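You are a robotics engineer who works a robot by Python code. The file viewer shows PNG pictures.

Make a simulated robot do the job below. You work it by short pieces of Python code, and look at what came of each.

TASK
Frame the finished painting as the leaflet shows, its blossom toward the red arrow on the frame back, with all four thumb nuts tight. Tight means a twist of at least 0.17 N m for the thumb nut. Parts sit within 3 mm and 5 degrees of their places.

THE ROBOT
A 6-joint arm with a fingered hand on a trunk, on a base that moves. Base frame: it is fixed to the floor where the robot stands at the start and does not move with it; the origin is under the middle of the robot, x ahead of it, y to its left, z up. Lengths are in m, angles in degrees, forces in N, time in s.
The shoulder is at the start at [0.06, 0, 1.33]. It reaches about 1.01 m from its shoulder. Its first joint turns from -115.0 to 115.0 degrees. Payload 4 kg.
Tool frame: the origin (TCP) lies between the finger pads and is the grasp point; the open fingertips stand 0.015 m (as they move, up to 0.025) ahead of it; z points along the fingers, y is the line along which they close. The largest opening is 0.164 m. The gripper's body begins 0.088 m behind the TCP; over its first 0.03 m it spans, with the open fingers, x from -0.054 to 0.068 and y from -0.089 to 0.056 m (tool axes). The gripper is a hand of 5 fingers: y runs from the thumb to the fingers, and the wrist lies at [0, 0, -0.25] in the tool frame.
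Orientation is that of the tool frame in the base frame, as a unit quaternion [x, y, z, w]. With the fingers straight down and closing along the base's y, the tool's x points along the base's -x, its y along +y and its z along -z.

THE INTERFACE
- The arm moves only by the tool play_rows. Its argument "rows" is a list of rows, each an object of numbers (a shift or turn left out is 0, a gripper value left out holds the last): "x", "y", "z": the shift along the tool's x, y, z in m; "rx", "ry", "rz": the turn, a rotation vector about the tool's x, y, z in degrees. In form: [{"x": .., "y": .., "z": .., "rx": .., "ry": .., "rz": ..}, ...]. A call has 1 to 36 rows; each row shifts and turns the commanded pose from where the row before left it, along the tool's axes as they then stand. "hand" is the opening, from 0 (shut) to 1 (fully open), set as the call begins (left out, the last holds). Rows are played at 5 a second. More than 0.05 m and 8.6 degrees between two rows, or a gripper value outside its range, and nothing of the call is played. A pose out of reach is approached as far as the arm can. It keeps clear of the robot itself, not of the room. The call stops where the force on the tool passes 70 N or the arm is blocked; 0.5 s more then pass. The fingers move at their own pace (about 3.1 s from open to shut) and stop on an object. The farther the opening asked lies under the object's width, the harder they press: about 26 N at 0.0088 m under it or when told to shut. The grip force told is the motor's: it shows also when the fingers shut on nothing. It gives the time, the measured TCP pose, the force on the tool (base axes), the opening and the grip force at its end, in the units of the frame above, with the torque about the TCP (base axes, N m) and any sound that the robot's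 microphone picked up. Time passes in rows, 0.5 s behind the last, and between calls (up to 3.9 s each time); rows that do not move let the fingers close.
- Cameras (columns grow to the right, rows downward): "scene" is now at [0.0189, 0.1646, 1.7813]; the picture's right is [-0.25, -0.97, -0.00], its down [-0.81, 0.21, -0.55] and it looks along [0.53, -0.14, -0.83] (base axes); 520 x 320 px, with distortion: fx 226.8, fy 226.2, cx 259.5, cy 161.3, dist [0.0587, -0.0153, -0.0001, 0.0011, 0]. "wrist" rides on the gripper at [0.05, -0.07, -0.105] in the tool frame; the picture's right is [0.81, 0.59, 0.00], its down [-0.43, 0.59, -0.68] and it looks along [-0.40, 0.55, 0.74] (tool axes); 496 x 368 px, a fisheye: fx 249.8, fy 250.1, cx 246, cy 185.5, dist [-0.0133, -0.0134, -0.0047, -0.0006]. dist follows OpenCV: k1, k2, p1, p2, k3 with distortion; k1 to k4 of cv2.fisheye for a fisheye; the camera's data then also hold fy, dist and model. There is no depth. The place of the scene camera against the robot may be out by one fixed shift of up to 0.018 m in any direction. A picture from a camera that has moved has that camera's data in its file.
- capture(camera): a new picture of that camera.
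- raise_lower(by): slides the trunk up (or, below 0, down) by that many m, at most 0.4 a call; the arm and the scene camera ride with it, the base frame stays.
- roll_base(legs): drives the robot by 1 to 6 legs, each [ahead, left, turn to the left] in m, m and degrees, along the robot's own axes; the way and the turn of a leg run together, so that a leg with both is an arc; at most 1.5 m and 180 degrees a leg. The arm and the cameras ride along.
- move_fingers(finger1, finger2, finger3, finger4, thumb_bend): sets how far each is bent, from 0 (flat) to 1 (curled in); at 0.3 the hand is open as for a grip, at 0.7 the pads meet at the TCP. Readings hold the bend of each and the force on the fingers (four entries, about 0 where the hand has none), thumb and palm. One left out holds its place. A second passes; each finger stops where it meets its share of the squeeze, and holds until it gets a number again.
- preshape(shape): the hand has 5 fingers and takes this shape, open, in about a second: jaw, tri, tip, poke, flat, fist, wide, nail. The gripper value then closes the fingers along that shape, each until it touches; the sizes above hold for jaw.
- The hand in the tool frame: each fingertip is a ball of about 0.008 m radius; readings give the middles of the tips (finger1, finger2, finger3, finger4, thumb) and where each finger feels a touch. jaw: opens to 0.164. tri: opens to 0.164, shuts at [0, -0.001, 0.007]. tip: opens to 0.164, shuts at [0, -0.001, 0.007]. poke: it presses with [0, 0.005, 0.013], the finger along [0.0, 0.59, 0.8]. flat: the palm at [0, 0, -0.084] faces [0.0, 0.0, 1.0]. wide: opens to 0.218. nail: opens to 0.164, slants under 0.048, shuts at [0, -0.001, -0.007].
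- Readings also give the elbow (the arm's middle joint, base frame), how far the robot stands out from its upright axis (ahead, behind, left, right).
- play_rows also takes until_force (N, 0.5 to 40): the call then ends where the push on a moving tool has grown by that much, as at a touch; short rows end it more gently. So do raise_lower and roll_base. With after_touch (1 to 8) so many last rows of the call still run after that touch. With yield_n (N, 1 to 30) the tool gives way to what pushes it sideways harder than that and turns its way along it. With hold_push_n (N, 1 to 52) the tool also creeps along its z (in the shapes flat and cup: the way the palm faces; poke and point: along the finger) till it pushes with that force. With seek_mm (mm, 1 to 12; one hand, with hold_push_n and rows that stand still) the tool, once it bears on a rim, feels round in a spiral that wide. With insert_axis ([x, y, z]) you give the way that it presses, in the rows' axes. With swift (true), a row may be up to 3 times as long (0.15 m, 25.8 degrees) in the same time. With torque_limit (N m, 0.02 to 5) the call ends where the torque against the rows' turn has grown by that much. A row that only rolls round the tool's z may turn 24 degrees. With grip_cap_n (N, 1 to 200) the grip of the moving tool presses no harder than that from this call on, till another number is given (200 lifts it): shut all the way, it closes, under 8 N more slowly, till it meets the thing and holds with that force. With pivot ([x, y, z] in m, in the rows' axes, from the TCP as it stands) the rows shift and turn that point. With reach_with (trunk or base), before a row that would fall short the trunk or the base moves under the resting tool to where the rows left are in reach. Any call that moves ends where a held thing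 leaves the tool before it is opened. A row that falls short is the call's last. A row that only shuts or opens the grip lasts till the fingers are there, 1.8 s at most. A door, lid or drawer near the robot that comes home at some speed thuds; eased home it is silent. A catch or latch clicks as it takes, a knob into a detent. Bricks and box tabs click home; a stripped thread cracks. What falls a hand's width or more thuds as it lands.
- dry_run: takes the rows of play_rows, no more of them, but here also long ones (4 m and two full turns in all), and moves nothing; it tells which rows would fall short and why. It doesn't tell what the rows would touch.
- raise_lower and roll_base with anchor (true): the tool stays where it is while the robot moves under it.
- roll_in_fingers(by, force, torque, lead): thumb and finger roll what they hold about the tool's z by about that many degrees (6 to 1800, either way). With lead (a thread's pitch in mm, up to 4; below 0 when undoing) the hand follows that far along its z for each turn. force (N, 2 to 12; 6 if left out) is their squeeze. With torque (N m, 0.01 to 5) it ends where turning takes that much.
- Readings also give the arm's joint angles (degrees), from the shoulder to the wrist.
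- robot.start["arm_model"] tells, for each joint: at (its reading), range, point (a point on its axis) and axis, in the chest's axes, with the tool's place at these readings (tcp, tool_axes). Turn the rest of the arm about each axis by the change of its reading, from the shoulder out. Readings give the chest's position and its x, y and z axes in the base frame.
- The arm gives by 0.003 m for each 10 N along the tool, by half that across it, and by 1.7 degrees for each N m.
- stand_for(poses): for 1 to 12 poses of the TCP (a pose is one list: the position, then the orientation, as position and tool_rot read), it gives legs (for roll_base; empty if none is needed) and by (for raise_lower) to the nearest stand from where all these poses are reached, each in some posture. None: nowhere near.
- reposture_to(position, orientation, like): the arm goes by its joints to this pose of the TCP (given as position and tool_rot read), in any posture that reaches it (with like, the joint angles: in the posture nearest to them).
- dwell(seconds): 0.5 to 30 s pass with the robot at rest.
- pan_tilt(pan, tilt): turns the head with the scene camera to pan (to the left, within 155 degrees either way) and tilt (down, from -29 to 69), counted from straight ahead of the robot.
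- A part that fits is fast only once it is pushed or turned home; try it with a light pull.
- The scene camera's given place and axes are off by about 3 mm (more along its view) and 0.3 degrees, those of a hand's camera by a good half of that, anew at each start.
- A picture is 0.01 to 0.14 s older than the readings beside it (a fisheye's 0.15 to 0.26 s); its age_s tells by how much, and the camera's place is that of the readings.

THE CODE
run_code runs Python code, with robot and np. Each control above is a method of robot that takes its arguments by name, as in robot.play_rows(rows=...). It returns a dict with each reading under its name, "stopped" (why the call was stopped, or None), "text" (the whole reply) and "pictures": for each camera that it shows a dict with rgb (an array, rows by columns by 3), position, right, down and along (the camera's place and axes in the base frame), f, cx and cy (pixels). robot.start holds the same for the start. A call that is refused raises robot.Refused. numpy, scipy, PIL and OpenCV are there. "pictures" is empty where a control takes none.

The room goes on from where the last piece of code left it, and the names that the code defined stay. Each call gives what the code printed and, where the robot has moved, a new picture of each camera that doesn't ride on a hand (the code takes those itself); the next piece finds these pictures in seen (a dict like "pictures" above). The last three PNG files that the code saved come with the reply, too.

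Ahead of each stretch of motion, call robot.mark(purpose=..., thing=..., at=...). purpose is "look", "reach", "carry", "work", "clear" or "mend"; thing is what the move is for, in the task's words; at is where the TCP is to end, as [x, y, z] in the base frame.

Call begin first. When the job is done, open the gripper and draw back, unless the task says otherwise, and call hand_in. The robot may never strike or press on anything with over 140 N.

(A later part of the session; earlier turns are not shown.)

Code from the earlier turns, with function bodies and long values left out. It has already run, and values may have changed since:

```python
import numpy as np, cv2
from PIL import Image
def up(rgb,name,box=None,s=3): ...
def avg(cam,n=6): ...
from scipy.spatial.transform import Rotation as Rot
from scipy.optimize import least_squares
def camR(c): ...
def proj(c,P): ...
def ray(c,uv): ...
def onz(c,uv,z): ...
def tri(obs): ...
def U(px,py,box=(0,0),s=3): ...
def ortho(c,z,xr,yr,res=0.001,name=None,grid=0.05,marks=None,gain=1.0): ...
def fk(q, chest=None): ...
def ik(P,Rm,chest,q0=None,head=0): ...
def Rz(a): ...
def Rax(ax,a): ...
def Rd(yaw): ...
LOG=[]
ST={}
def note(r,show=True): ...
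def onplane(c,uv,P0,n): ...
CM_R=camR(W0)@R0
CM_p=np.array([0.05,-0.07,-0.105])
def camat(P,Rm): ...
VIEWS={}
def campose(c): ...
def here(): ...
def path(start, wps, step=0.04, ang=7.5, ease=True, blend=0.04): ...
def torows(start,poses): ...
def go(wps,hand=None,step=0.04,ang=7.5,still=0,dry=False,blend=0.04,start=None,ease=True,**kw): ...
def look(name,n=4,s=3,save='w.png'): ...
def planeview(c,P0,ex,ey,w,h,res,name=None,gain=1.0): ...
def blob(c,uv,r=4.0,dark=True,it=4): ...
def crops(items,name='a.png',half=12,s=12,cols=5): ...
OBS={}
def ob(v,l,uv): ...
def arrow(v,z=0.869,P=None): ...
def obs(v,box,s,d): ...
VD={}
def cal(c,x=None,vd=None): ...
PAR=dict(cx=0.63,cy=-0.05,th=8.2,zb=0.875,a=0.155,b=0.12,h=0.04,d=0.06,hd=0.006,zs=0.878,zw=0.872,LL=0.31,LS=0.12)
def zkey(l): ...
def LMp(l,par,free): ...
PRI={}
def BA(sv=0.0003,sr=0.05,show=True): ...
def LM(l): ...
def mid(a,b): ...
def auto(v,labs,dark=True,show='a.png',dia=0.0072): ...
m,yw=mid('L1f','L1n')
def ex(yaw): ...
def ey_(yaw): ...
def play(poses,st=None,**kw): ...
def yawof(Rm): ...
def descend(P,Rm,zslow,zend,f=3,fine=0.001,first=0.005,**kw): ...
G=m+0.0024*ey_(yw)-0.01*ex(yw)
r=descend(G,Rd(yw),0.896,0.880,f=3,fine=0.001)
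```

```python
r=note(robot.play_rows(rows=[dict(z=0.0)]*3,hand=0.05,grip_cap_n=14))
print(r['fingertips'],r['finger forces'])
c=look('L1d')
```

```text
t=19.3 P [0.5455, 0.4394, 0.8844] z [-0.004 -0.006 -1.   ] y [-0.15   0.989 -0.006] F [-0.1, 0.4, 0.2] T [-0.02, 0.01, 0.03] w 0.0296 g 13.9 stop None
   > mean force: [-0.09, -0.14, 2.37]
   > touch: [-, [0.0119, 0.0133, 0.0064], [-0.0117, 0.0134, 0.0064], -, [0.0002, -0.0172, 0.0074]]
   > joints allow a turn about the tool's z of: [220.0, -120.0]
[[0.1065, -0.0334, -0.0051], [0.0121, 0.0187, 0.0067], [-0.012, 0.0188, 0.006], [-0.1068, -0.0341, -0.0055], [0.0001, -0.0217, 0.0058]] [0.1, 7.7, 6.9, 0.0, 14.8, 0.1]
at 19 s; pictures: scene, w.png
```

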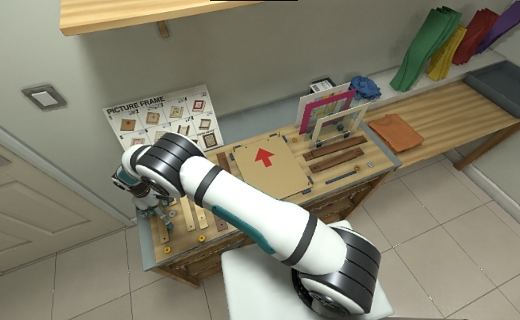

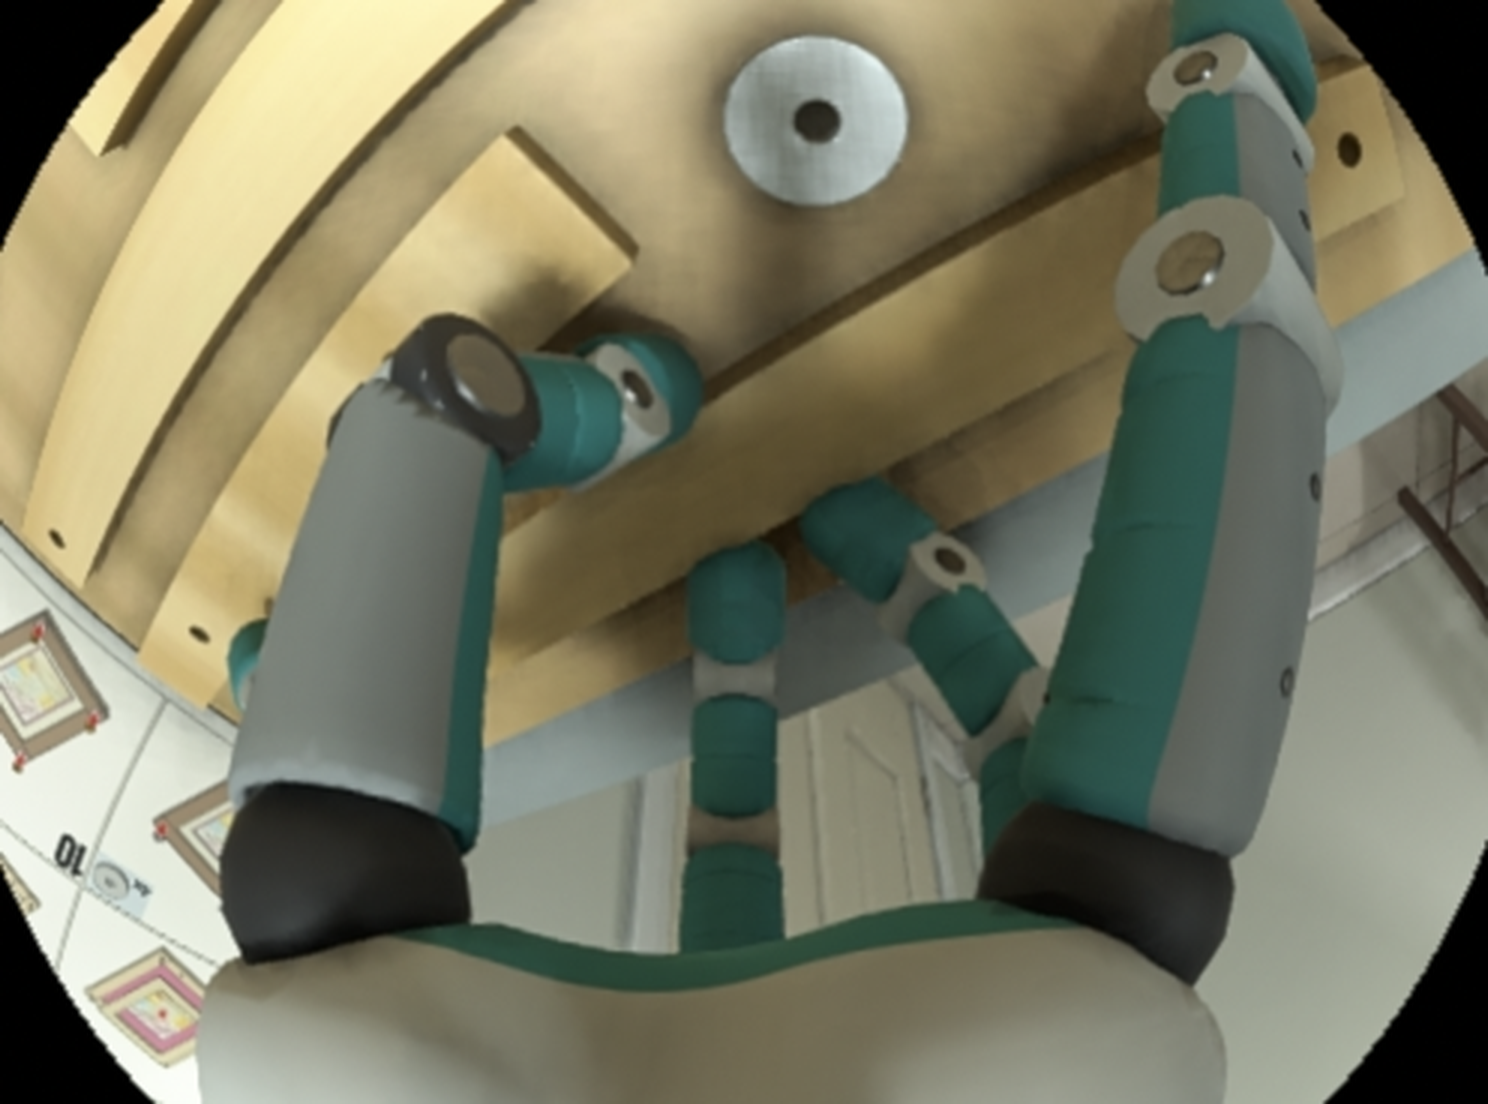

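```python
auto('L1d',['w3','L2f','Saf','L1n'],show='a.png')
auto('L1c',['w3','L2f','Saf','L1n'],show=None)
def tcp_of(v):
    return campose(VIEWS[v])
P,Rm=here()
m2,yw2=mid('pFLb','pNLb'); print(m2,yw2)
T=m2+0.002*ey_(yw2)-0.0113*ex(yw2); T[2]=0.965
robot.mark(purpose='carry',thing='first long spacer strip onto the left posts',at=[T[0],T[1],0.893])
go([(P+[0,0,0.075],Rm),(T,Rd(yw2))],step=0.03)
c=look('L1e')
```

```text
w3 [270.5  39.7] [1.12 0.15]
L2f [ 18.4 178.7] [0.01 0.44]
Saf [ 66.2 210.8] [-0.23  0.23]
L1n [449.3  49.2] [0.01 0.24]
w3 [269.4  40. ] [ 0.73 -0.33]
L2f [ 18.1 178.8] [-0.22  0.7 ]
Saf [ 65.8 210.8] [-0.5   0.48]
L1n [449.   49.4] [0.44 1.03]
[0.5996 0.0566 0.8858] 8.325210410963098
t=23.3 P [0.589, 0.0555, 0.9641] z [ 0.004 -0.002 -1.   ] y [-0.152  0.988 -0.002] F [0.0, -0.7, -0.7] T [-0.04, -0.01, 0.01] w 0.0283 g 13.9 stop None
   > touch: [-, [0.0129, 0.0117, 0.0062], [-0.0129, 0.0119, 0.0064], -, [0.0004, -0.0177, 0.0073]]
   > joints allow a turn about the tool's z of: [260.0, -80.0]
   cam-TCP [0.5892 0.0558 0.966 ] err mm [ 1.1 -1.2  1. ] deg [-0.08 -0.38  0.33]
at 23 s; pictures: scene, a.png, w.png
```

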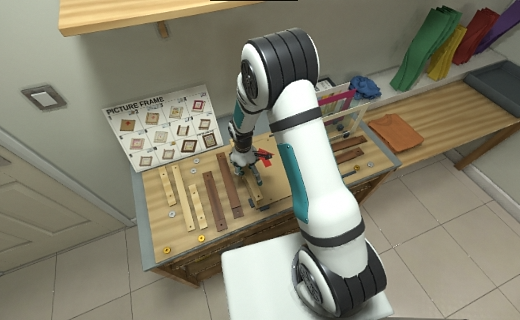

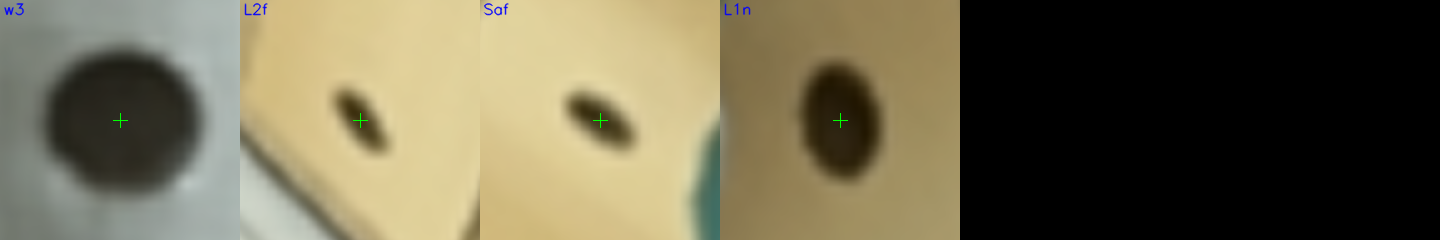

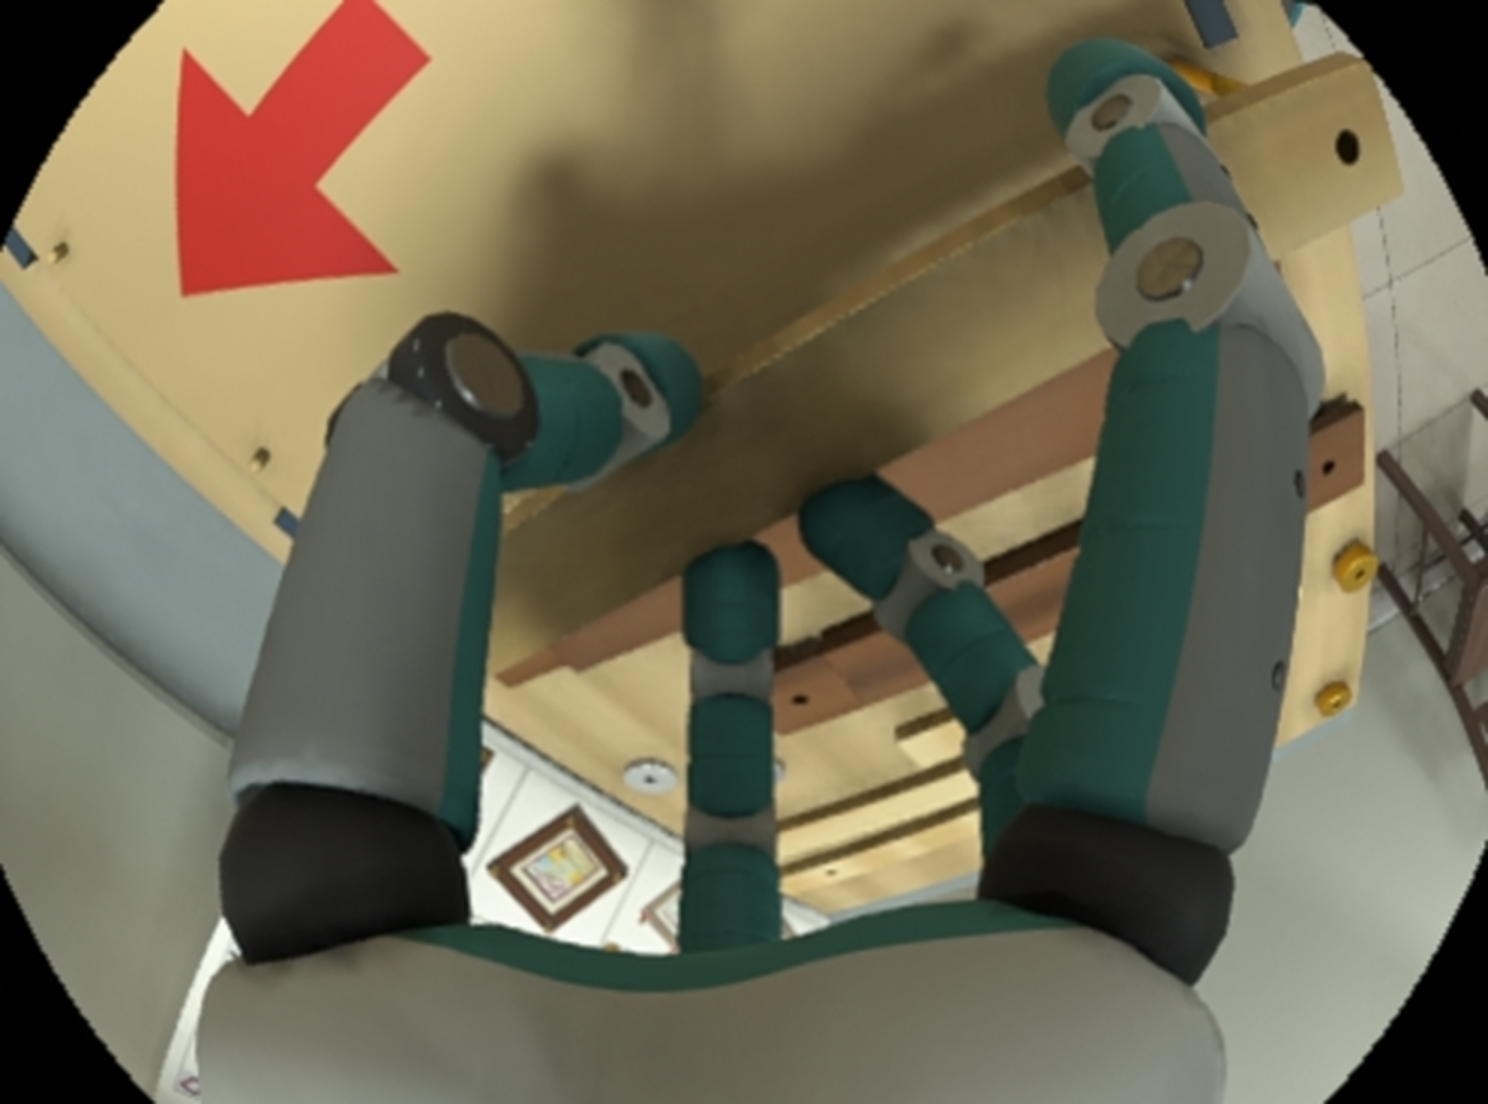

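```python
print(ST['fingertips'],ST['bend'],ST['finger forces'])
def addarrow(v,keep,init=None):
    c=VIEWS[v]; cc=cal(c); z=PAR['zb']
    P=np.array([LM('a0'),LM('a1'),AP2[0],LM('a3'),LM('a4'),AP2[1],LM('a6')])
    off=np.zeros(2) if init is None else np.array(init[1])-proj(cc,LM(init[0]))[0]
    P=np.array([onz(c,p+off,z) for p in proj(cc,P)])
    for k in range(3):
        uv=arrow(v,P=P); P=np.array([onz(c,p,z) if i in keep or i in (2,5) else P[i] for i,p in enumerate(uv)])
    for i in keep: ob(v,'a%d'%i,uv[i])
    return [('a%d'%i,c,uv[i]) for i in keep]
cf=cal(VIEWS['f0'],None,VD['f0'])
AP2=[onz(cf,U(549,560),PAR['zb']),onz(cf,U(607,595),PAR['zb'])]
it=addarrow('L1e',[0,1,4,6],('a0',U(183,297)))
c=VIEWS['L1e']
for l,p,r in [('RSLf',(800,700),3.5),('RSLn',(1328,467),3.5),('w1',(650,778),2.5)]:
    ob('L1e',l,blob(c,U(*p),r)); it.append((l,c,OBS[('L1e',l)]))
it+=[('dFR',c,U(59,253)),('dFL',c,U(260,460)),('post',c,U(1200,78)),('hole',c,blob(c,U(1347,147),8))]
crops(it,'a.png',half=14,s=12,cols=4)
```

```text
[[0.0876, -0.0294, 0.005], [0.0129, 0.0174, 0.0062], [-0.0125, 0.0187, 0.0061], [-0.0881, -0.0289, 0.0051], [0.001, -0.0225, 0.0072]] [0.28, 0.64, 0.64, 0.28, 0.63] [0.0, 8.7, 8.2, 0.0, 16.7, 0.1]
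at 23 s; pictures: a.png
```

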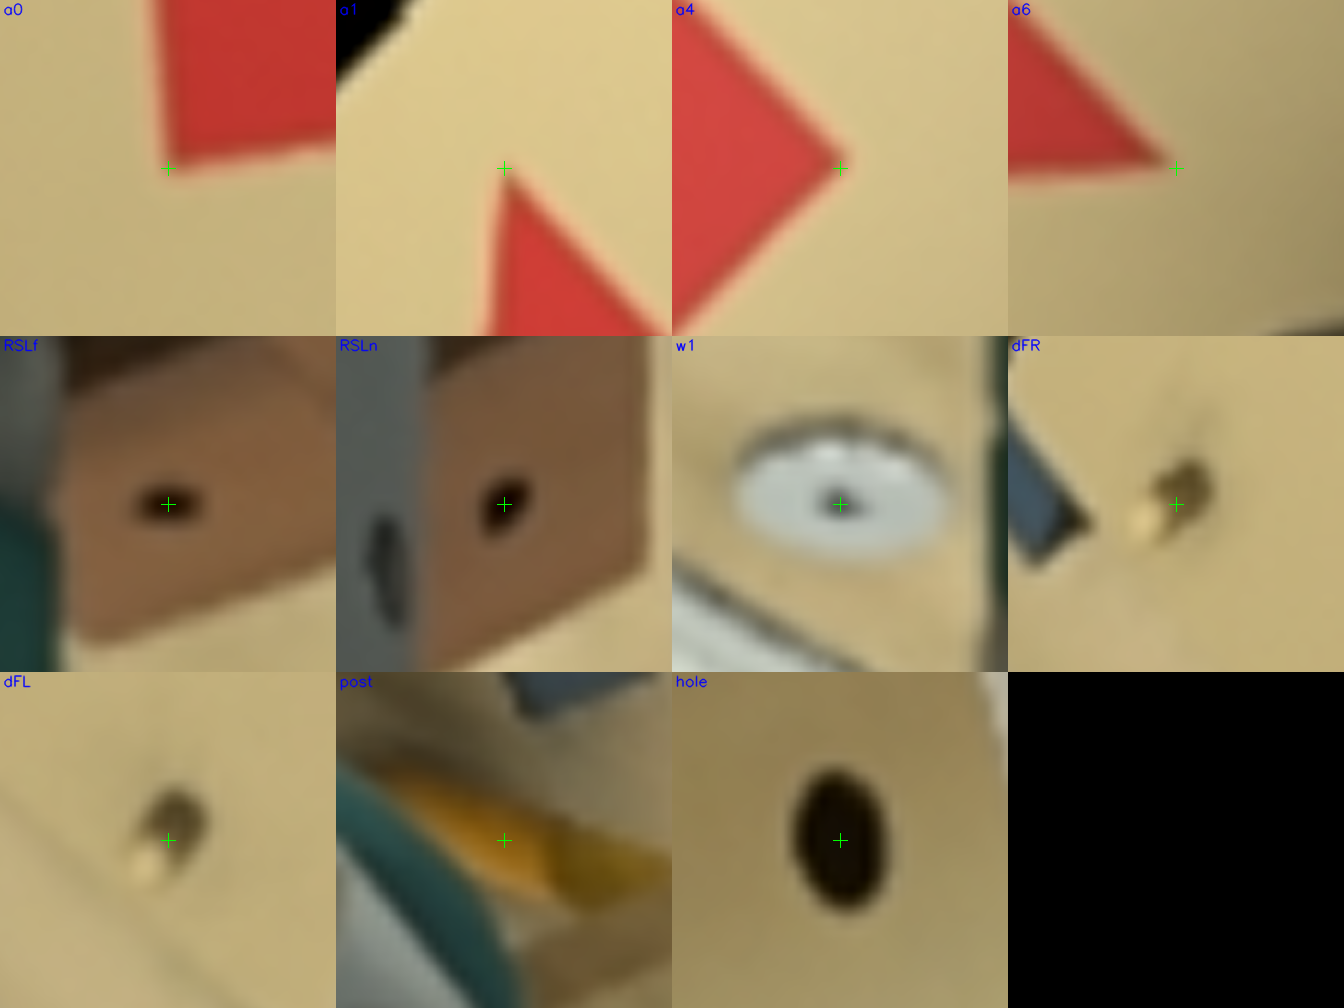

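```python
ob('L1e','a4',np.array(OBS[('L1e','a4')])+[0.7,-0.7]); ob('L1e','a6',np.array(OBS[('L1e','a6')])+[-0.2,-0.3])
ob('L1e','dFRt',np.array(U(59,253))+np.array([-26,16])/12); ob('L1e','dFRb',np.array(U(59,253))+np.array([14,-19])/12)
ob('L1e','dFLt',np.array(U(260,460))+np.array([-18,25])/12); ob('L1e','dFLb',np.array(U(260,460))+np.array([12,-25])/12)
for k in list(OBS):
    if k[1][0]=='d' and k[1][-1]=='m': pass
PRI.update(a=(0.15,0.0001),b=(0.12,0.0001),d=(0.06,0.0001))
BA(sv=0.0008,sr=0.08)
def toolcam(c):
    # calibrated camera expressed in the tool frame
    d=dict(c); d.update(position=CM_p.copy(),right=CM_R[0],down=CM_R[1],along=CM_R[2]); return cal(d)
def overlay(c,polys,name,box=None,s=4):
    box=box or (0,0,c['rgb'].shape[1],c['rgb'].shape[0])
    im=np.array(Image.fromarray(c['rgb']).crop(box).resize(((box[2]-box[0])*s,(box[3]-box[1])*s),Image.BICUBIC))
    for pl,col in polys:
        uv=(proj(c,pl)-box[:2]+0.5)*s-0.5
        for p in uv: cv2.circle(im,(int(round(p[0])),int(round(p[1]))),1,col,-1)
    Image.fromarray(im).save(name)
def seg(a,b,n=40): return np.linspace(a,b,n)
def circ(p,r,n=16): t=np.linspace(0,2*np.pi,n,endpoint=False); return np.array(p)+r*np.stack([np.cos(t),np.sin(t),0*t],1)
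for v in ['L1c','L1d','L1e']:
    tc=toolcam(VIEWS[v]); h=blob(tc,U(1348,149),8); print(v,h,onz(tc,h,0.005))
im=[ortho(toolcam(VIEWS[v]),0.005,(-0.09,0.17),(-0.03,0.03),0.0002,None,0.01) for v in ['L1d','L1e']]
Image.fromarray(np.hstack(im)).save('a.png')
```

```text
cost 77.2 n 110
w mm [-0.0887  1.0189  0.4611] [1.2153 1.6484 1.339 ] deg [ 0.2713 -0.2304  0.1994] [0.0695 0.07   0.0712]
s [  4.5131 -12.9325  -0.6614] [-0.2968  0.0302  0.0383]
{'cx': (0.6178, 0.0012), 'cy': (-0.0631, 0.0013), 'th': (8.2397, 0.0826), 'zb': (0.883, 0.0019), 'a': (0.15, 0.0001), 'b': (0.12, 0.0001), 'h': (0.0351, 0.0004), 'd': (0.0599, 0.0001), 'hd': (0.006, 0.0004), 'zs': (0.8796, 0.0019), 'zw': (0.8733, 0.002), 'LL': (0.31, 1.0), 'LS': (0.12, 1.0)}
L1a rms 0.26 [] [0.9 0.5 1. ] [ 0.03 -0.09 -0.14]
L1b rms 0.21 [] [-1.3 -0.7 -0.2] [-0.02 -0.01  0.08]
L1c rms 0.21 [] [-0.  -0.1 -0.3] [-0.    0.    0.01]
L1d rms 0.23 [] [ 0.1 -0.2  0.2] [ 0.    0.04 -0.01]
L1e rms 0.27 [] [ 0.3  1.9 -1.1] [0.02 0.06 0.03]
S0 rms 0.25 [] [ 0.  -0.1 -0. ] [-0.   -0.01  0.  ]
W0 rms 0.43 [('pNRt', [0.2, -0.9]), ('pFRt', [-0.9, 0.6])] [-0.5 -1.  -0.1] [ 0.04  0.   -0.08]
W1 rms 0.37 [] [-0.8 -0.  -0.1] [-0.06  0.    0.02]
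f0 rms 0.32 [] [1.8 0.1 0.5] [ 0.06  0.03 -0.03]
leaf rms 0.36 [] [-0.2  0.   0.2] [-0.14 -0.01  0.08]
L1c (449.44407389725, 50.46138703120079) [ 0.1372 -0.0028  0.005 ]
L1d (449.2619683472485, 49.47906307581502) [ 0.1372 -0.0034  0.005 ]
L1e (448.71670829519616, 48.583370229601776) [ 0.1369 -0.0041  0.005 ]
at 23 s; pictures: a.png
```

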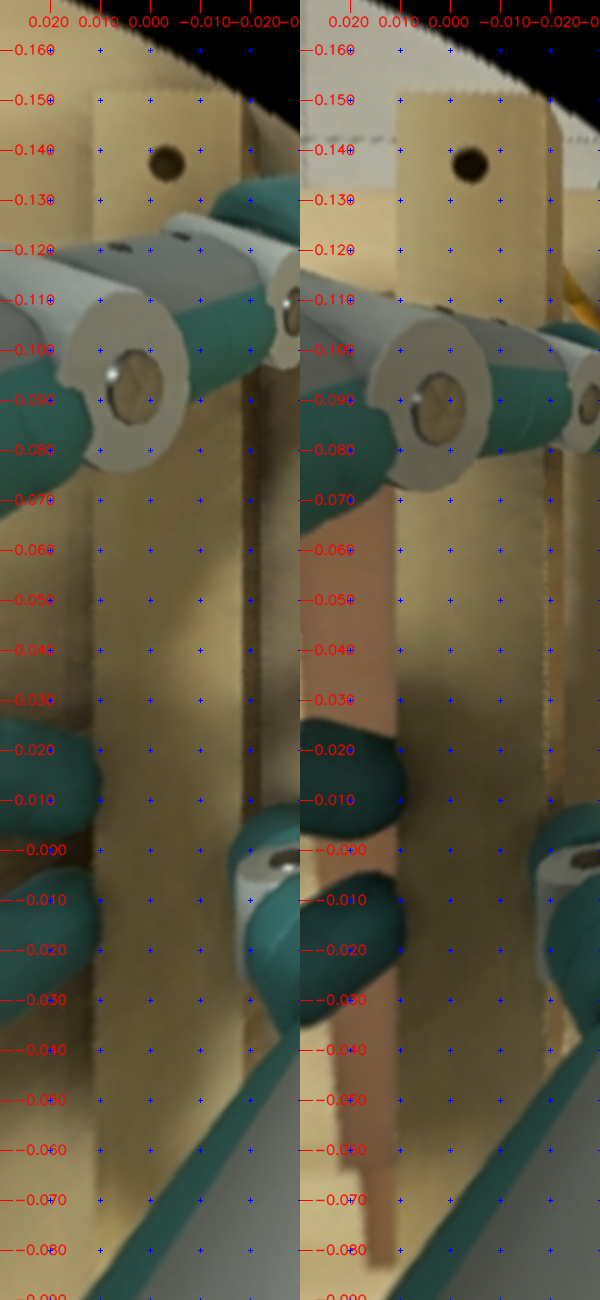

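```python
def truepose(v):
    cw=cal(VIEWS[v],None,VD.get(v)); ct=toolcam(VIEWS[v]); Rm=camR(cw).T@camR(ct); return cw['position']-Rm@ct['position'],Rm
def tilt(Rm): return np.degrees(Rot.from_matrix(Rm@Rd(yawof(Rm)).T).as_rotvec())[:2].round(2)
for v in ['L1c','L1d','L1e']:
    P,Rm=truepose(v); print(v,P,yawof(Rm),tilt(Rm),VIEWS[v]['read'][0])
st=truepose('L1e')
m2,yw2=mid('pFLb','pNLb')
Rt=Rd(yw2); cen=np.array([0.1374-0.15,-0.0037,0])
T=m2-Rt@cen; T[2]=0.937; print(T,st[0])
go([(T,Rt)],start=st,step=0.012)
c=look('L1f_')
```

```text
L1c [0.5444 0.4411 0.8849] 8.648786496414578 [-0.12  0.11] [0.546  0.4399 0.8841]
L1d [0.5451 0.4409 0.8855] 8.591524012587936 [-0.22  0.19] [0.5455 0.4394 0.8844]
L1e [0.5894 0.0578 0.9649] 8.68204393362042 [-0.06 -0.32] [0.589  0.0555 0.9641]
[0.5876 0.0574 0.937 ] [0.5894 0.0578 0.9649]
t=24.5 P [0.5873, 0.0557, 0.9368] z [ 0.006  0.002 -1.   ] y [-0.14   0.99   0.002] F [0.2, -0.9, -0.9] T [-0.03, -0.03, -0.01] w 0.0281 g 13.8 stop None
   > touch: [-, [0.0128, 0.0114, 0.007], [-0.0135, 0.0124, 0.0058], -, [0.0, -0.0172, 0.0076]]
   > joints allow a turn about the tool's z of: [260.0, -80.0]
   cam-TCP [0.5876 0.0571 0.9369] err mm [-0.  -0.4 -0.1] deg [ 0.33 -0.27 -0.1 ]
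at 24 s; pictures: scene, w.png
```

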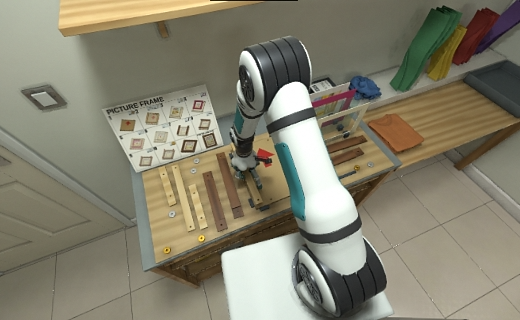

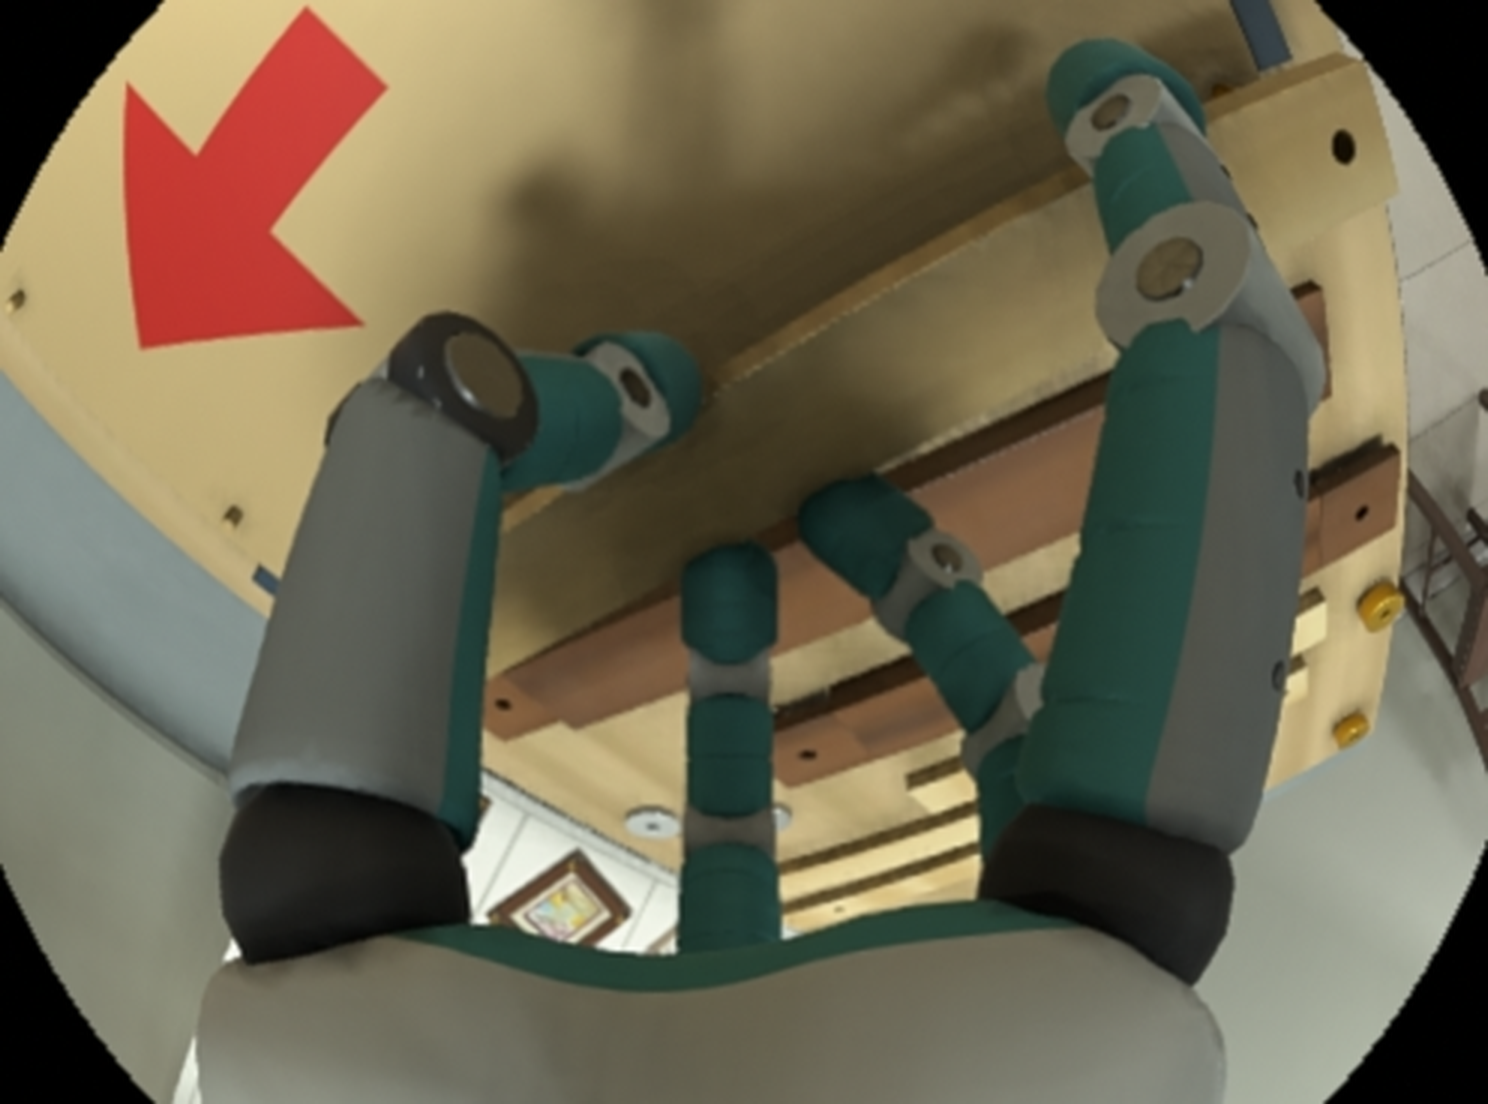

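```python
def samp(c,q):
    rgb=c['rgb'].astype(np.float32)
    return cv2.remap(rgb,q[...,0].astype(np.float32),q[...,1].astype(np.float32),cv2.INTER_CUBIC,borderMode=cv2.BORDER_REPLICATE)
def edgefind(c,uv,n,w,pol=None):
    s=np.arange(-w-1,w+1.01,.125); t=np.stack([-n[:,1],n[:,0]],1)
    Y=sum(samp(c,uv[:,None,:]+k*t[:,None,:]+s[None,:,None]*n[:,None,:]) for k in (-1,0,1))/3
    G=np.gradient(Y,axis=1)*8
    if pol is None: D=np.linalg.norm(G,axis=2)
    else:
        D=np.where(pol[:,None]==0,np.linalg.norm(G,axis=2),np.clip(G.sum(2)*pol[:,None]/1.73,0,None))
    off=np.zeros(len(uv)); st=np.zeros(len(uv))
    for i in range(len(uv)):
        d=D[i]*(np.abs(s)<=w); j=d.argmax(); lo,hi=max(j-7,0),min(j+8,len(s)); ww=np.clip(D[i,lo:hi]-0.6*D[i,j],0,None)
        off[i]=(ww@s[lo:hi])/(ww.sum()+1e-9); st[i]=d[j]
    return off,st
def fitbody(c,X,Tn,P,Rm,sp=0.003,sr=2.0,ws=(3,2,1.2),pol=None,minst=4,show=None,box=None,sig=0.35):
    # X: model points, Tn: tangents (body frame); returns pose of body in c's frame
    P0,R0_=np.array(P,float),Rm; x=np.zeros(6); sp=np.ones(3)*sp; sr=np.radians(np.ones(3)*sr)
    pose=lambda x:(P0+x[:3],Rot.from_rotvec(x[3:]).as_matrix()@R0_)
    for w in ws:
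        p,R_=pose(x); uv=proj(c,X@R_.T+p); t=proj(c,(X+1e-4*Tn)@R_.T+p)-uv; t/=np.linalg.norm(t,axis=1)[:,None]; n=np.stack([-t[:,1],t[:,0]],1)
        off,st=edgefind(c,uv,n,w,pol); ok=(st>minst)&(uv[:,0]>2)&(uv[:,1]>1)&(uv[:,0]<c['rgb'].shape[1]-3)&(uv[:,1]<c['rgb'].shape[0]-3); q=uv+off[:,None]*n
        def f(x):
            p,R_=pose(x); return np.r_[(((proj(c,X@R_.T+p)-q)*n).sum(1))[ok]/sig,x[:3]/sp,x[3:]/sr]
        s=least_squares(f,x,loss='cauchy',f_scale=1.5,x_scale=[1e-3]*3+[1e-2]*3); x=s.x
    sd=np.sqrt(np.diag(np.linalg.inv(s.jac.T@s.jac))); p,R_=pose(x)
    print('fit n=%d/%d med|e| %.2f px; P'%(ok.sum(),len(ok),np.median(np.abs(s.fun[:ok.sum()]))*sig),p.round(4),'rot',np.degrees(x[3:]).round(2),'sd mm',(sd[:3]*1e3).round(2),'deg',np.degrees(sd[3:]).round(2))
    if show: overlay(c,[(X@R_.T+p,(255,0,0))],show,box,3 if box is None else 5)
    return p,R_
def mseg(a,b,n): a,b=np.array(a,float),np.array(b,float); return np.linspace(a,b,n),np.tile((b-a)/np.linalg.norm(b-a),(n,1))
def mcirc(p,r,n=12,t0=0,t1=360):
    t=np.radians(np.linspace(t0,t1,n,endpoint=(t1-t0)<360)); return np.array(p)+r*np.stack([np.cos(t),np.sin(t),0*t],1),np.stack([-np.sin(t),np.cos(t),0*t],1)
def model(*parts): return np.vstack([p[0] for p in parts]),np.vstack([p[1] for p in parts])
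# long strip; body origin: middle of top face; tool-like axes (z down)
LS=model(mseg((0.045,.015,0),(0.075,.015,0),8),mseg((-0.05,.015,0),(-0.016,.015,0),10),mseg((0.125,.015,0),(0.16,.015,0),6),
         mseg((0.025,-.015,0),(0.085,-.015,0),12),mseg((0.125,-.015,0),(0.16,-.015,0),6),mseg((0.165,-.012,0),(0.165,.012,0),6),mcirc((0.15,0,0),0.0035,14))
for v in ['L1d','L1e','L1f_']:
    pb,Rb=fitbody(toolcam(VIEWS[v]),*LS,(-0.0126,-0.0037,0.0056),np.eye(3),sp=0.002,sr=1.0,show='a.png' if v=='L1f_' else None)
    print('  holes',pb+Rb@[0.15,0,0],pb+Rb@[-0.15,0,0])
c=VIEWS['L1f_']
it=addarrow('L1f_',[0,1,3,4,6],('a0',U(141,349)))
for l,p,r in [('RSLf',(808,755),3.5),('RSLn',(1361,513),3.5),('w1',(653,825),2.5),('RLLf',(503,704),3.5)]:
    ob('L1f_',l,blob(c,U(*p),r)); it.append((l,c,OBS[('L1f_',l)]))
it+=[('dFR',c,U(16,300)),('dFL',c,U(233,516)),('post',c,U(1222,92))]
crops(it,'b.png',half=14,s=12,cols=4)
```

```text
fit n=59/62 med|e| 0.10 px; P [-0.0118 -0.0033  0.0055] rot [ 0.29 -0.26  0.27] sd mm [0.71 0.52 0.88] deg [0.69 0.25 0.17]
  holes [ 0.1382 -0.0026  0.0061] [-0.1618 -0.0041  0.0048]
fit n=62/62 med|e| 0.19 px; P [-0.0128 -0.003   0.0066] rot [-0.16  0.47 -0.33] sd mm [0.72 0.55 0.93] deg [0.71 0.28 0.18]
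  holes [ 0.1372 -0.0039  0.0054] [-0.1627 -0.0021  0.0079]
fit n=61/62 med|e| 0.15 px; P [-0.0127 -0.0037  0.0059] rot [-0.42 -0.4   0.12] sd mm [0.72 0.62 1.  ] deg [0.76 0.31 0.21]
  holes [ 0.1373 -0.0033  0.007 ] [-0.1627 -0.004   0.0049]
at 24 s; pictures: a.png, b.png
```

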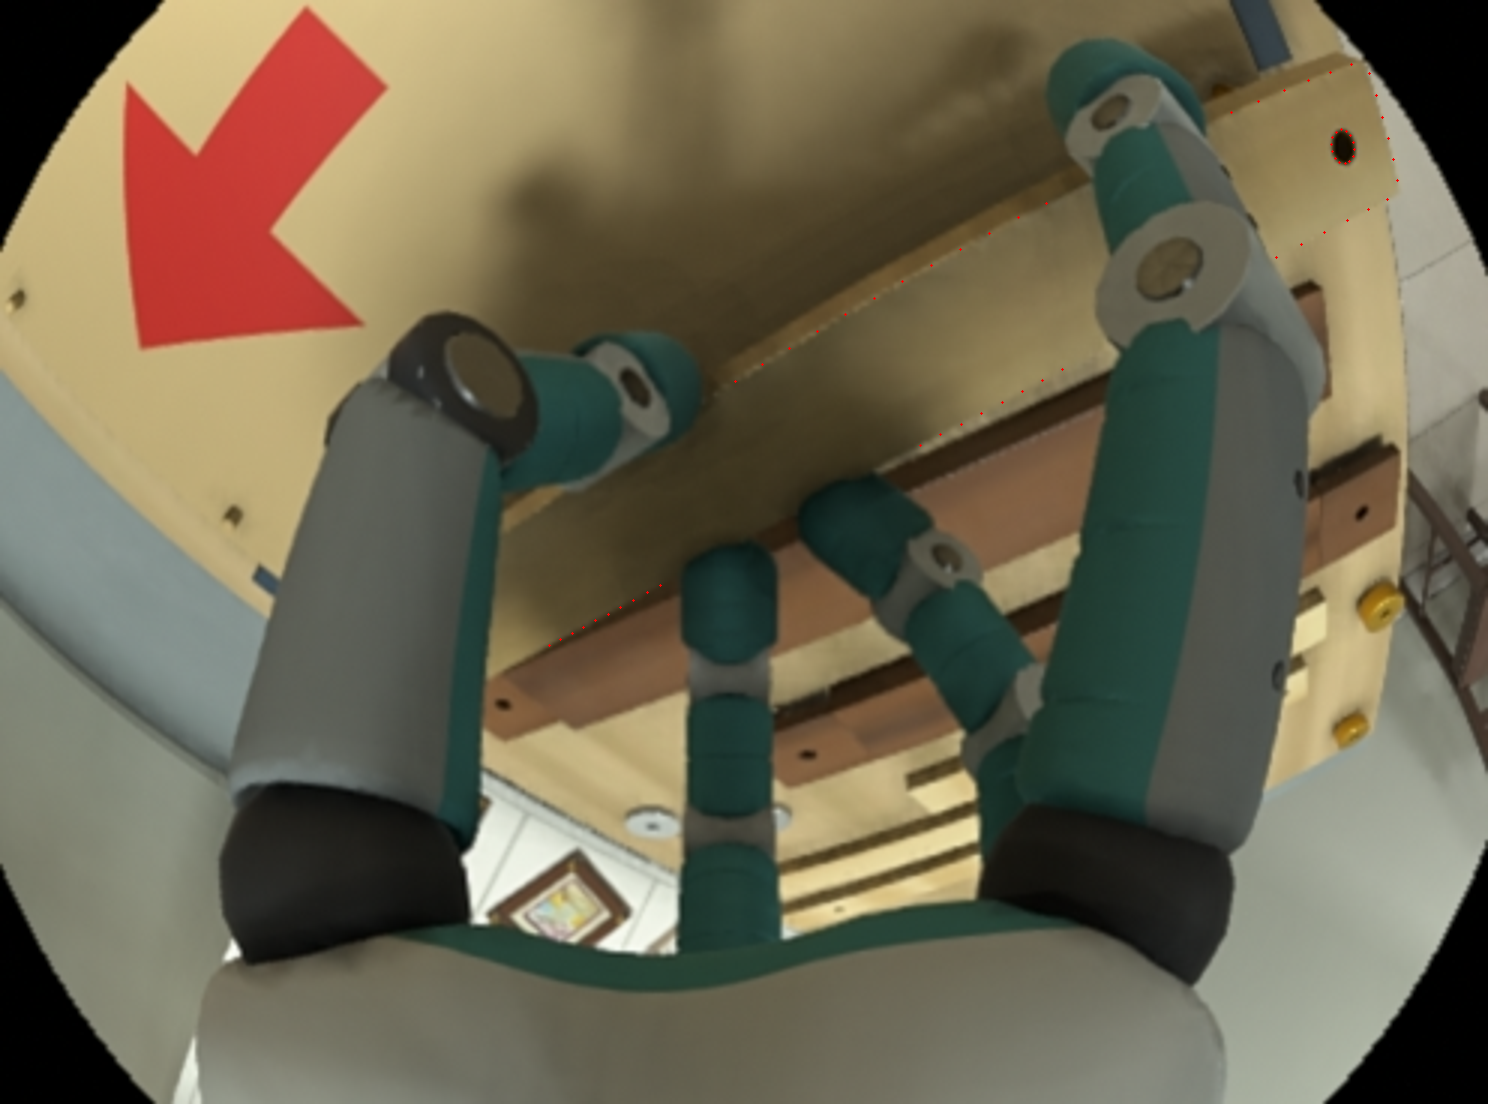

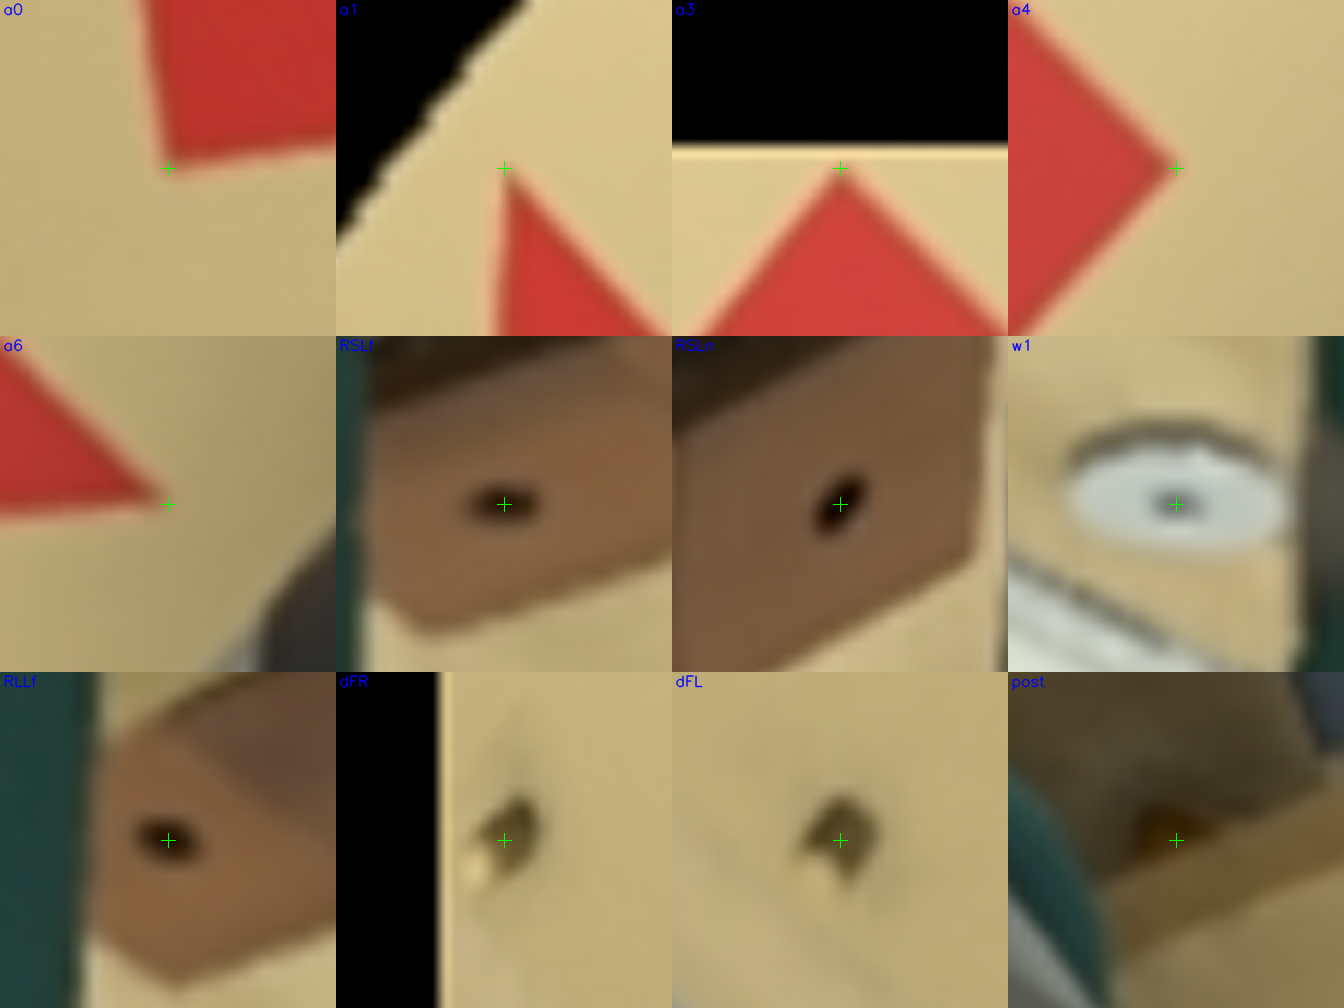

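```python
v='L1f_'
ob(v,'dFRt',np.array(U(16,300))+np.array([-26,27])/12); ob(v,'dFRb',np.array(U(16,300))+np.array([15,-22])/12)
ob(v,'dFLt',np.array(U(233,516))+np.array([-18,36])/12); ob(v,'dFLb',np.array(U(233,516))+np.array([8,-20])/12)
BA(sv=0.0008,sr=0.1)
P,Rm=truepose(v); print(P,yawof(Rm),tilt(Rm))
print('post base predicted',proj(cal(VIEWS[v],None,VD[v]),LM('pNLb')),np.array(U(1222,92))+np.array([-8,5])/12)
for h,l in [([0.15,0,0.0085],'pNLt'),([-0.15,0,0.0085],'pFLt')]:
    print(l,(P+Rm@(pb+Rb@h)-LM(l))*1e3)
```

```text
cost 86.9 n 123
w mm [0.2567 0.7173 0.1161] [1.2151 1.623  1.3384] deg [ 0.2523 -0.2388  0.2099] [0.0724 0.0732 0.0738]
s [  3.6179 -12.6666  -2.3281] [-0.3365  0.0396  0.0101]
{'cx': (0.617, 0.0012), 'cy': (-0.0628, 0.0013), 'th': (8.2518, 0.083), 'zb': (0.8826, 0.0019), 'a': (0.15, 0.0001), 'b': (0.12, 0.0001), 'h': (0.0354, 0.0004), 'd': (0.0599, 0.0001), 'hd': (0.0063, 0.0003), 'zs': (0.8796, 0.0019), 'zw': (0.8737, 0.0019), 'LL': (0.31, 1.0), 'LS': (0.12, 1.0)}
L1a rms 0.23 [] [0.7 0.6 0.9] [ 0.05 -0.13 -0.15]
L1b rms 0.19 [] [-1.4 -0.5 -0.2] [-0.03 -0.01  0.1 ]
L1c rms 0.20 [] [-0.1  0.1 -0.3] [0.   0.01 0.02]
L1d rms 0.23 [] [ 0.1 -0.   0.2] [ 0.    0.05 -0.01]
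L1e rms 0.22 [] [ 0.2  2.6 -1.3] [0.05 0.09 0.  ]
L1f_ rms 0.31 [] [ 0.7 -1.5  1.1] [-0.1  -0.08  0.03]
S0 rms 0.25 [] [ 0. -0. -0.] [-0.   -0.02  0.  ]
W0 rms 0.44 [('pNRt', [0.2, -0.8]), ('pFRt', [-0.8, 0.6])] [-0.7 -0.9 -0.3] [ 0.07  0.02 -0.09]
W1 rms 0.37 [] [-0.8  0.2 -0.1] [-0.06  0.01  0.04]
f0 rms 0.33 [] [1.7 0.4 0.2] [ 0.1   0.04 -0.02]
leaf rms 0.37 [] [-0.1 -0.1 -0.1] [-0.14 -0.01  0.06]
[0.5884 0.0554 0.9379] 8.164728539669653 [ 0.24 -0.35]
post base predicted [[407.5068  32.0411]] [406.3333  30.75  ]
pNLt [ 1.8442 -1.6272  3.6038]
pFLt [ 1.9515 -2.7173  7.6665]
at 24 s; pictures: none, as the robot has not moved
```

```python
r=robot.capture(camera='wrist'); print({k:v for k,v in r.items() if k!='pictures'}); 
c2=look('L1g',save=None); print(c2['age_s'],c2['position'],VIEWS['L1f_']['position'],VIEWS['L1f_']['age_s'])
it=addarrow('L1g',[0,1,3,4,6],('a0',U(141,349)))
for l in ['a0','a1','a3','a4','a6']: print(l,np.array(OBS[('L1g',l)])-OBS[('L1f_',l)])
print(blob(c2,U(1343,146),8),blob(VIEWS['L1f_'],U(1343,146),8))
for r in LOG[-6:]: print(r['joint angles'],r['chest position'],r['chest axes'][2],r['robot x, y, heading'],r['position'],(fk(r['joint angles'])[0]+[0.056,-0.033,1.33]).round(4))
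```

```text
{'stopped': None, 'text': 'taken', 'taken': ''}
0.197 [ 0.5475 -0.0199  1.0413] [ 0.5475 -0.0199  1.0413] 0.197
a0 [ 0.0256 -0.0202]
a1 [-0.016  -0.0218]
a3 [ 0.0007 -0.0028]
a4 [ 0.0129 -0.0014]
a6 [ 0.0105 -0.016 ]
(447.3286119800051, 48.56909658596852) (447.32174072481797, 48.570908793251235)
[-46.6, 56.3, 0.0, 75.8, 0.5, 47.9, -46.0] [0.0572, -0.028, 1.3296] [0.0014, 0.0027, 1.0] [0.0599, -0.034, -0.4] [0.5553, 0.4368, 0.9983] [0.5547 0.4344 1.0015]
[-46.6, 65.9, 0.0, 71.3, -0.1, 42.8, -51.5] [0.0564, -0.029, 1.3291] [0.0015, 0.0028, 1.0] [0.0599, -0.034, -0.4] [0.5578, 0.4367, 0.9167] [0.5561 0.433  0.9187]
[-47.6, 69.3, 0.0, 70.0, -0.1, 40.8, -50.9] [0.0563, -0.0291, 1.3291] [0.0014, 0.0027, 1.0] [0.0599, -0.034, -0.4] [0.546, 0.4399, 0.8841] [0.5448 0.4371 0.8875]
[-47.6, 69.3, 0.0, 70.1, -0.1, 40.8, -51.0] [0.0564, -0.029, 1.3291] [0.0015, 0.0028, 1.0] [0.0599, -0.034, -0.4] [0.5455, 0.4394, 0.8844] [0.5442 0.4365 0.887 ]
[-10.4, 42.7, 0.0, 111.4, -0.3, 25.5, -87.9] [0.0571, -0.0297, 1.3283] [0.0017, 0.001, 1.0] [0.0599, -0.034, -0.4] [0.589, 0.0555, 0.9641] [0.5888 0.0537 0.9668]
[-10.3, 46.5, 0.0, 110.3, 0.4, 22.7, -88.3] [0.0572, -0.0294, 1.3284] [0.0018, 0.0013, 1.0] [0.0599, -0.034, -0.4] [0.5873, 0.0557, 0.9368] [0.5875 0.0538 0.9389]
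at 24 s; pictures: none, as the robot has not moved
```

```python
for l in ['a0','a1','a3','a4','a6']: OBS.pop(('L1g',l))
def place_pose(pb,Rb,cen,yaw):
    # tool pose so that body (origin pb, axes Rb in tool) lies level at cen with yaw
    Rt=Rd(yaw)@Rb.T; return np.array(cen)-Rt@pb,Rt
m2,yw2=mid('pFLt','pNLt')
Rb_=Rot.from_rotvec(np.radians([0,-0.25,0.08])).as_matrix()
st=truepose('L1f_')
T1,Rt=place_pose(pb,Rb_,m2+[0,0,0.0085+0.003],yw2)
poses=[((st[0]+T1)/2,Rt),(T1,Rt),(T1,Rt)]+[(T1-[0,0,0.0015*k],Rt) for k in range(1,9)]
r=play(poses,st,until_force=2.5,still=2)
c=look('L1h')
pb2,Rb2=fitbody(toolcam(c),*LS,pb,np.eye(3),sp=0.002,sr=1.5)
print('  holes',pb2+Rb2@[0.15,0,0],pb2+Rb2@[-0.15,0,0])
```

```text
t=26.0 P [0.5873, 0.0567, 0.9344] z [-0.014 -0.003 -1.   ] y [-0.142  0.99  -0.001] F [-0.5, 0.0, -0.6] T [0.01, 0.05, 0.01] w 0.0285 g 14.0 stop stopped in row 5: the force on the tool changed by as much as was asked; the commanded pose now lies on the row's line, as far along as the tool got
   > touch: [-, [0.0134, 0.0125, 0.0057], [-0.0129, 0.0118, 0.0059], -, [0.0002, -0.0188, 0.0071]]
   > joints allow a turn about the tool's z of: [260.0, -80.0]
   > stopped in row 5: the force on the tool changed by as much as was asked; the commanded pose now lies on the row's line, as far along as the tool got
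   cam-TCP [0.5867 0.0583 0.9337] yaw 8.14
fit n=60/62 med|e| 0.26 px; P [-0.0121 -0.0034  0.0064] rot [-0.24  0.1  -0.91] sd mm [0.74 0.56 0.96] deg [0.77 0.31 0.2 ]
  holes [ 0.1379 -0.0058  0.0062] [-0.1621 -0.001   0.0067]
at 26 s; pictures: scene, w.png
```

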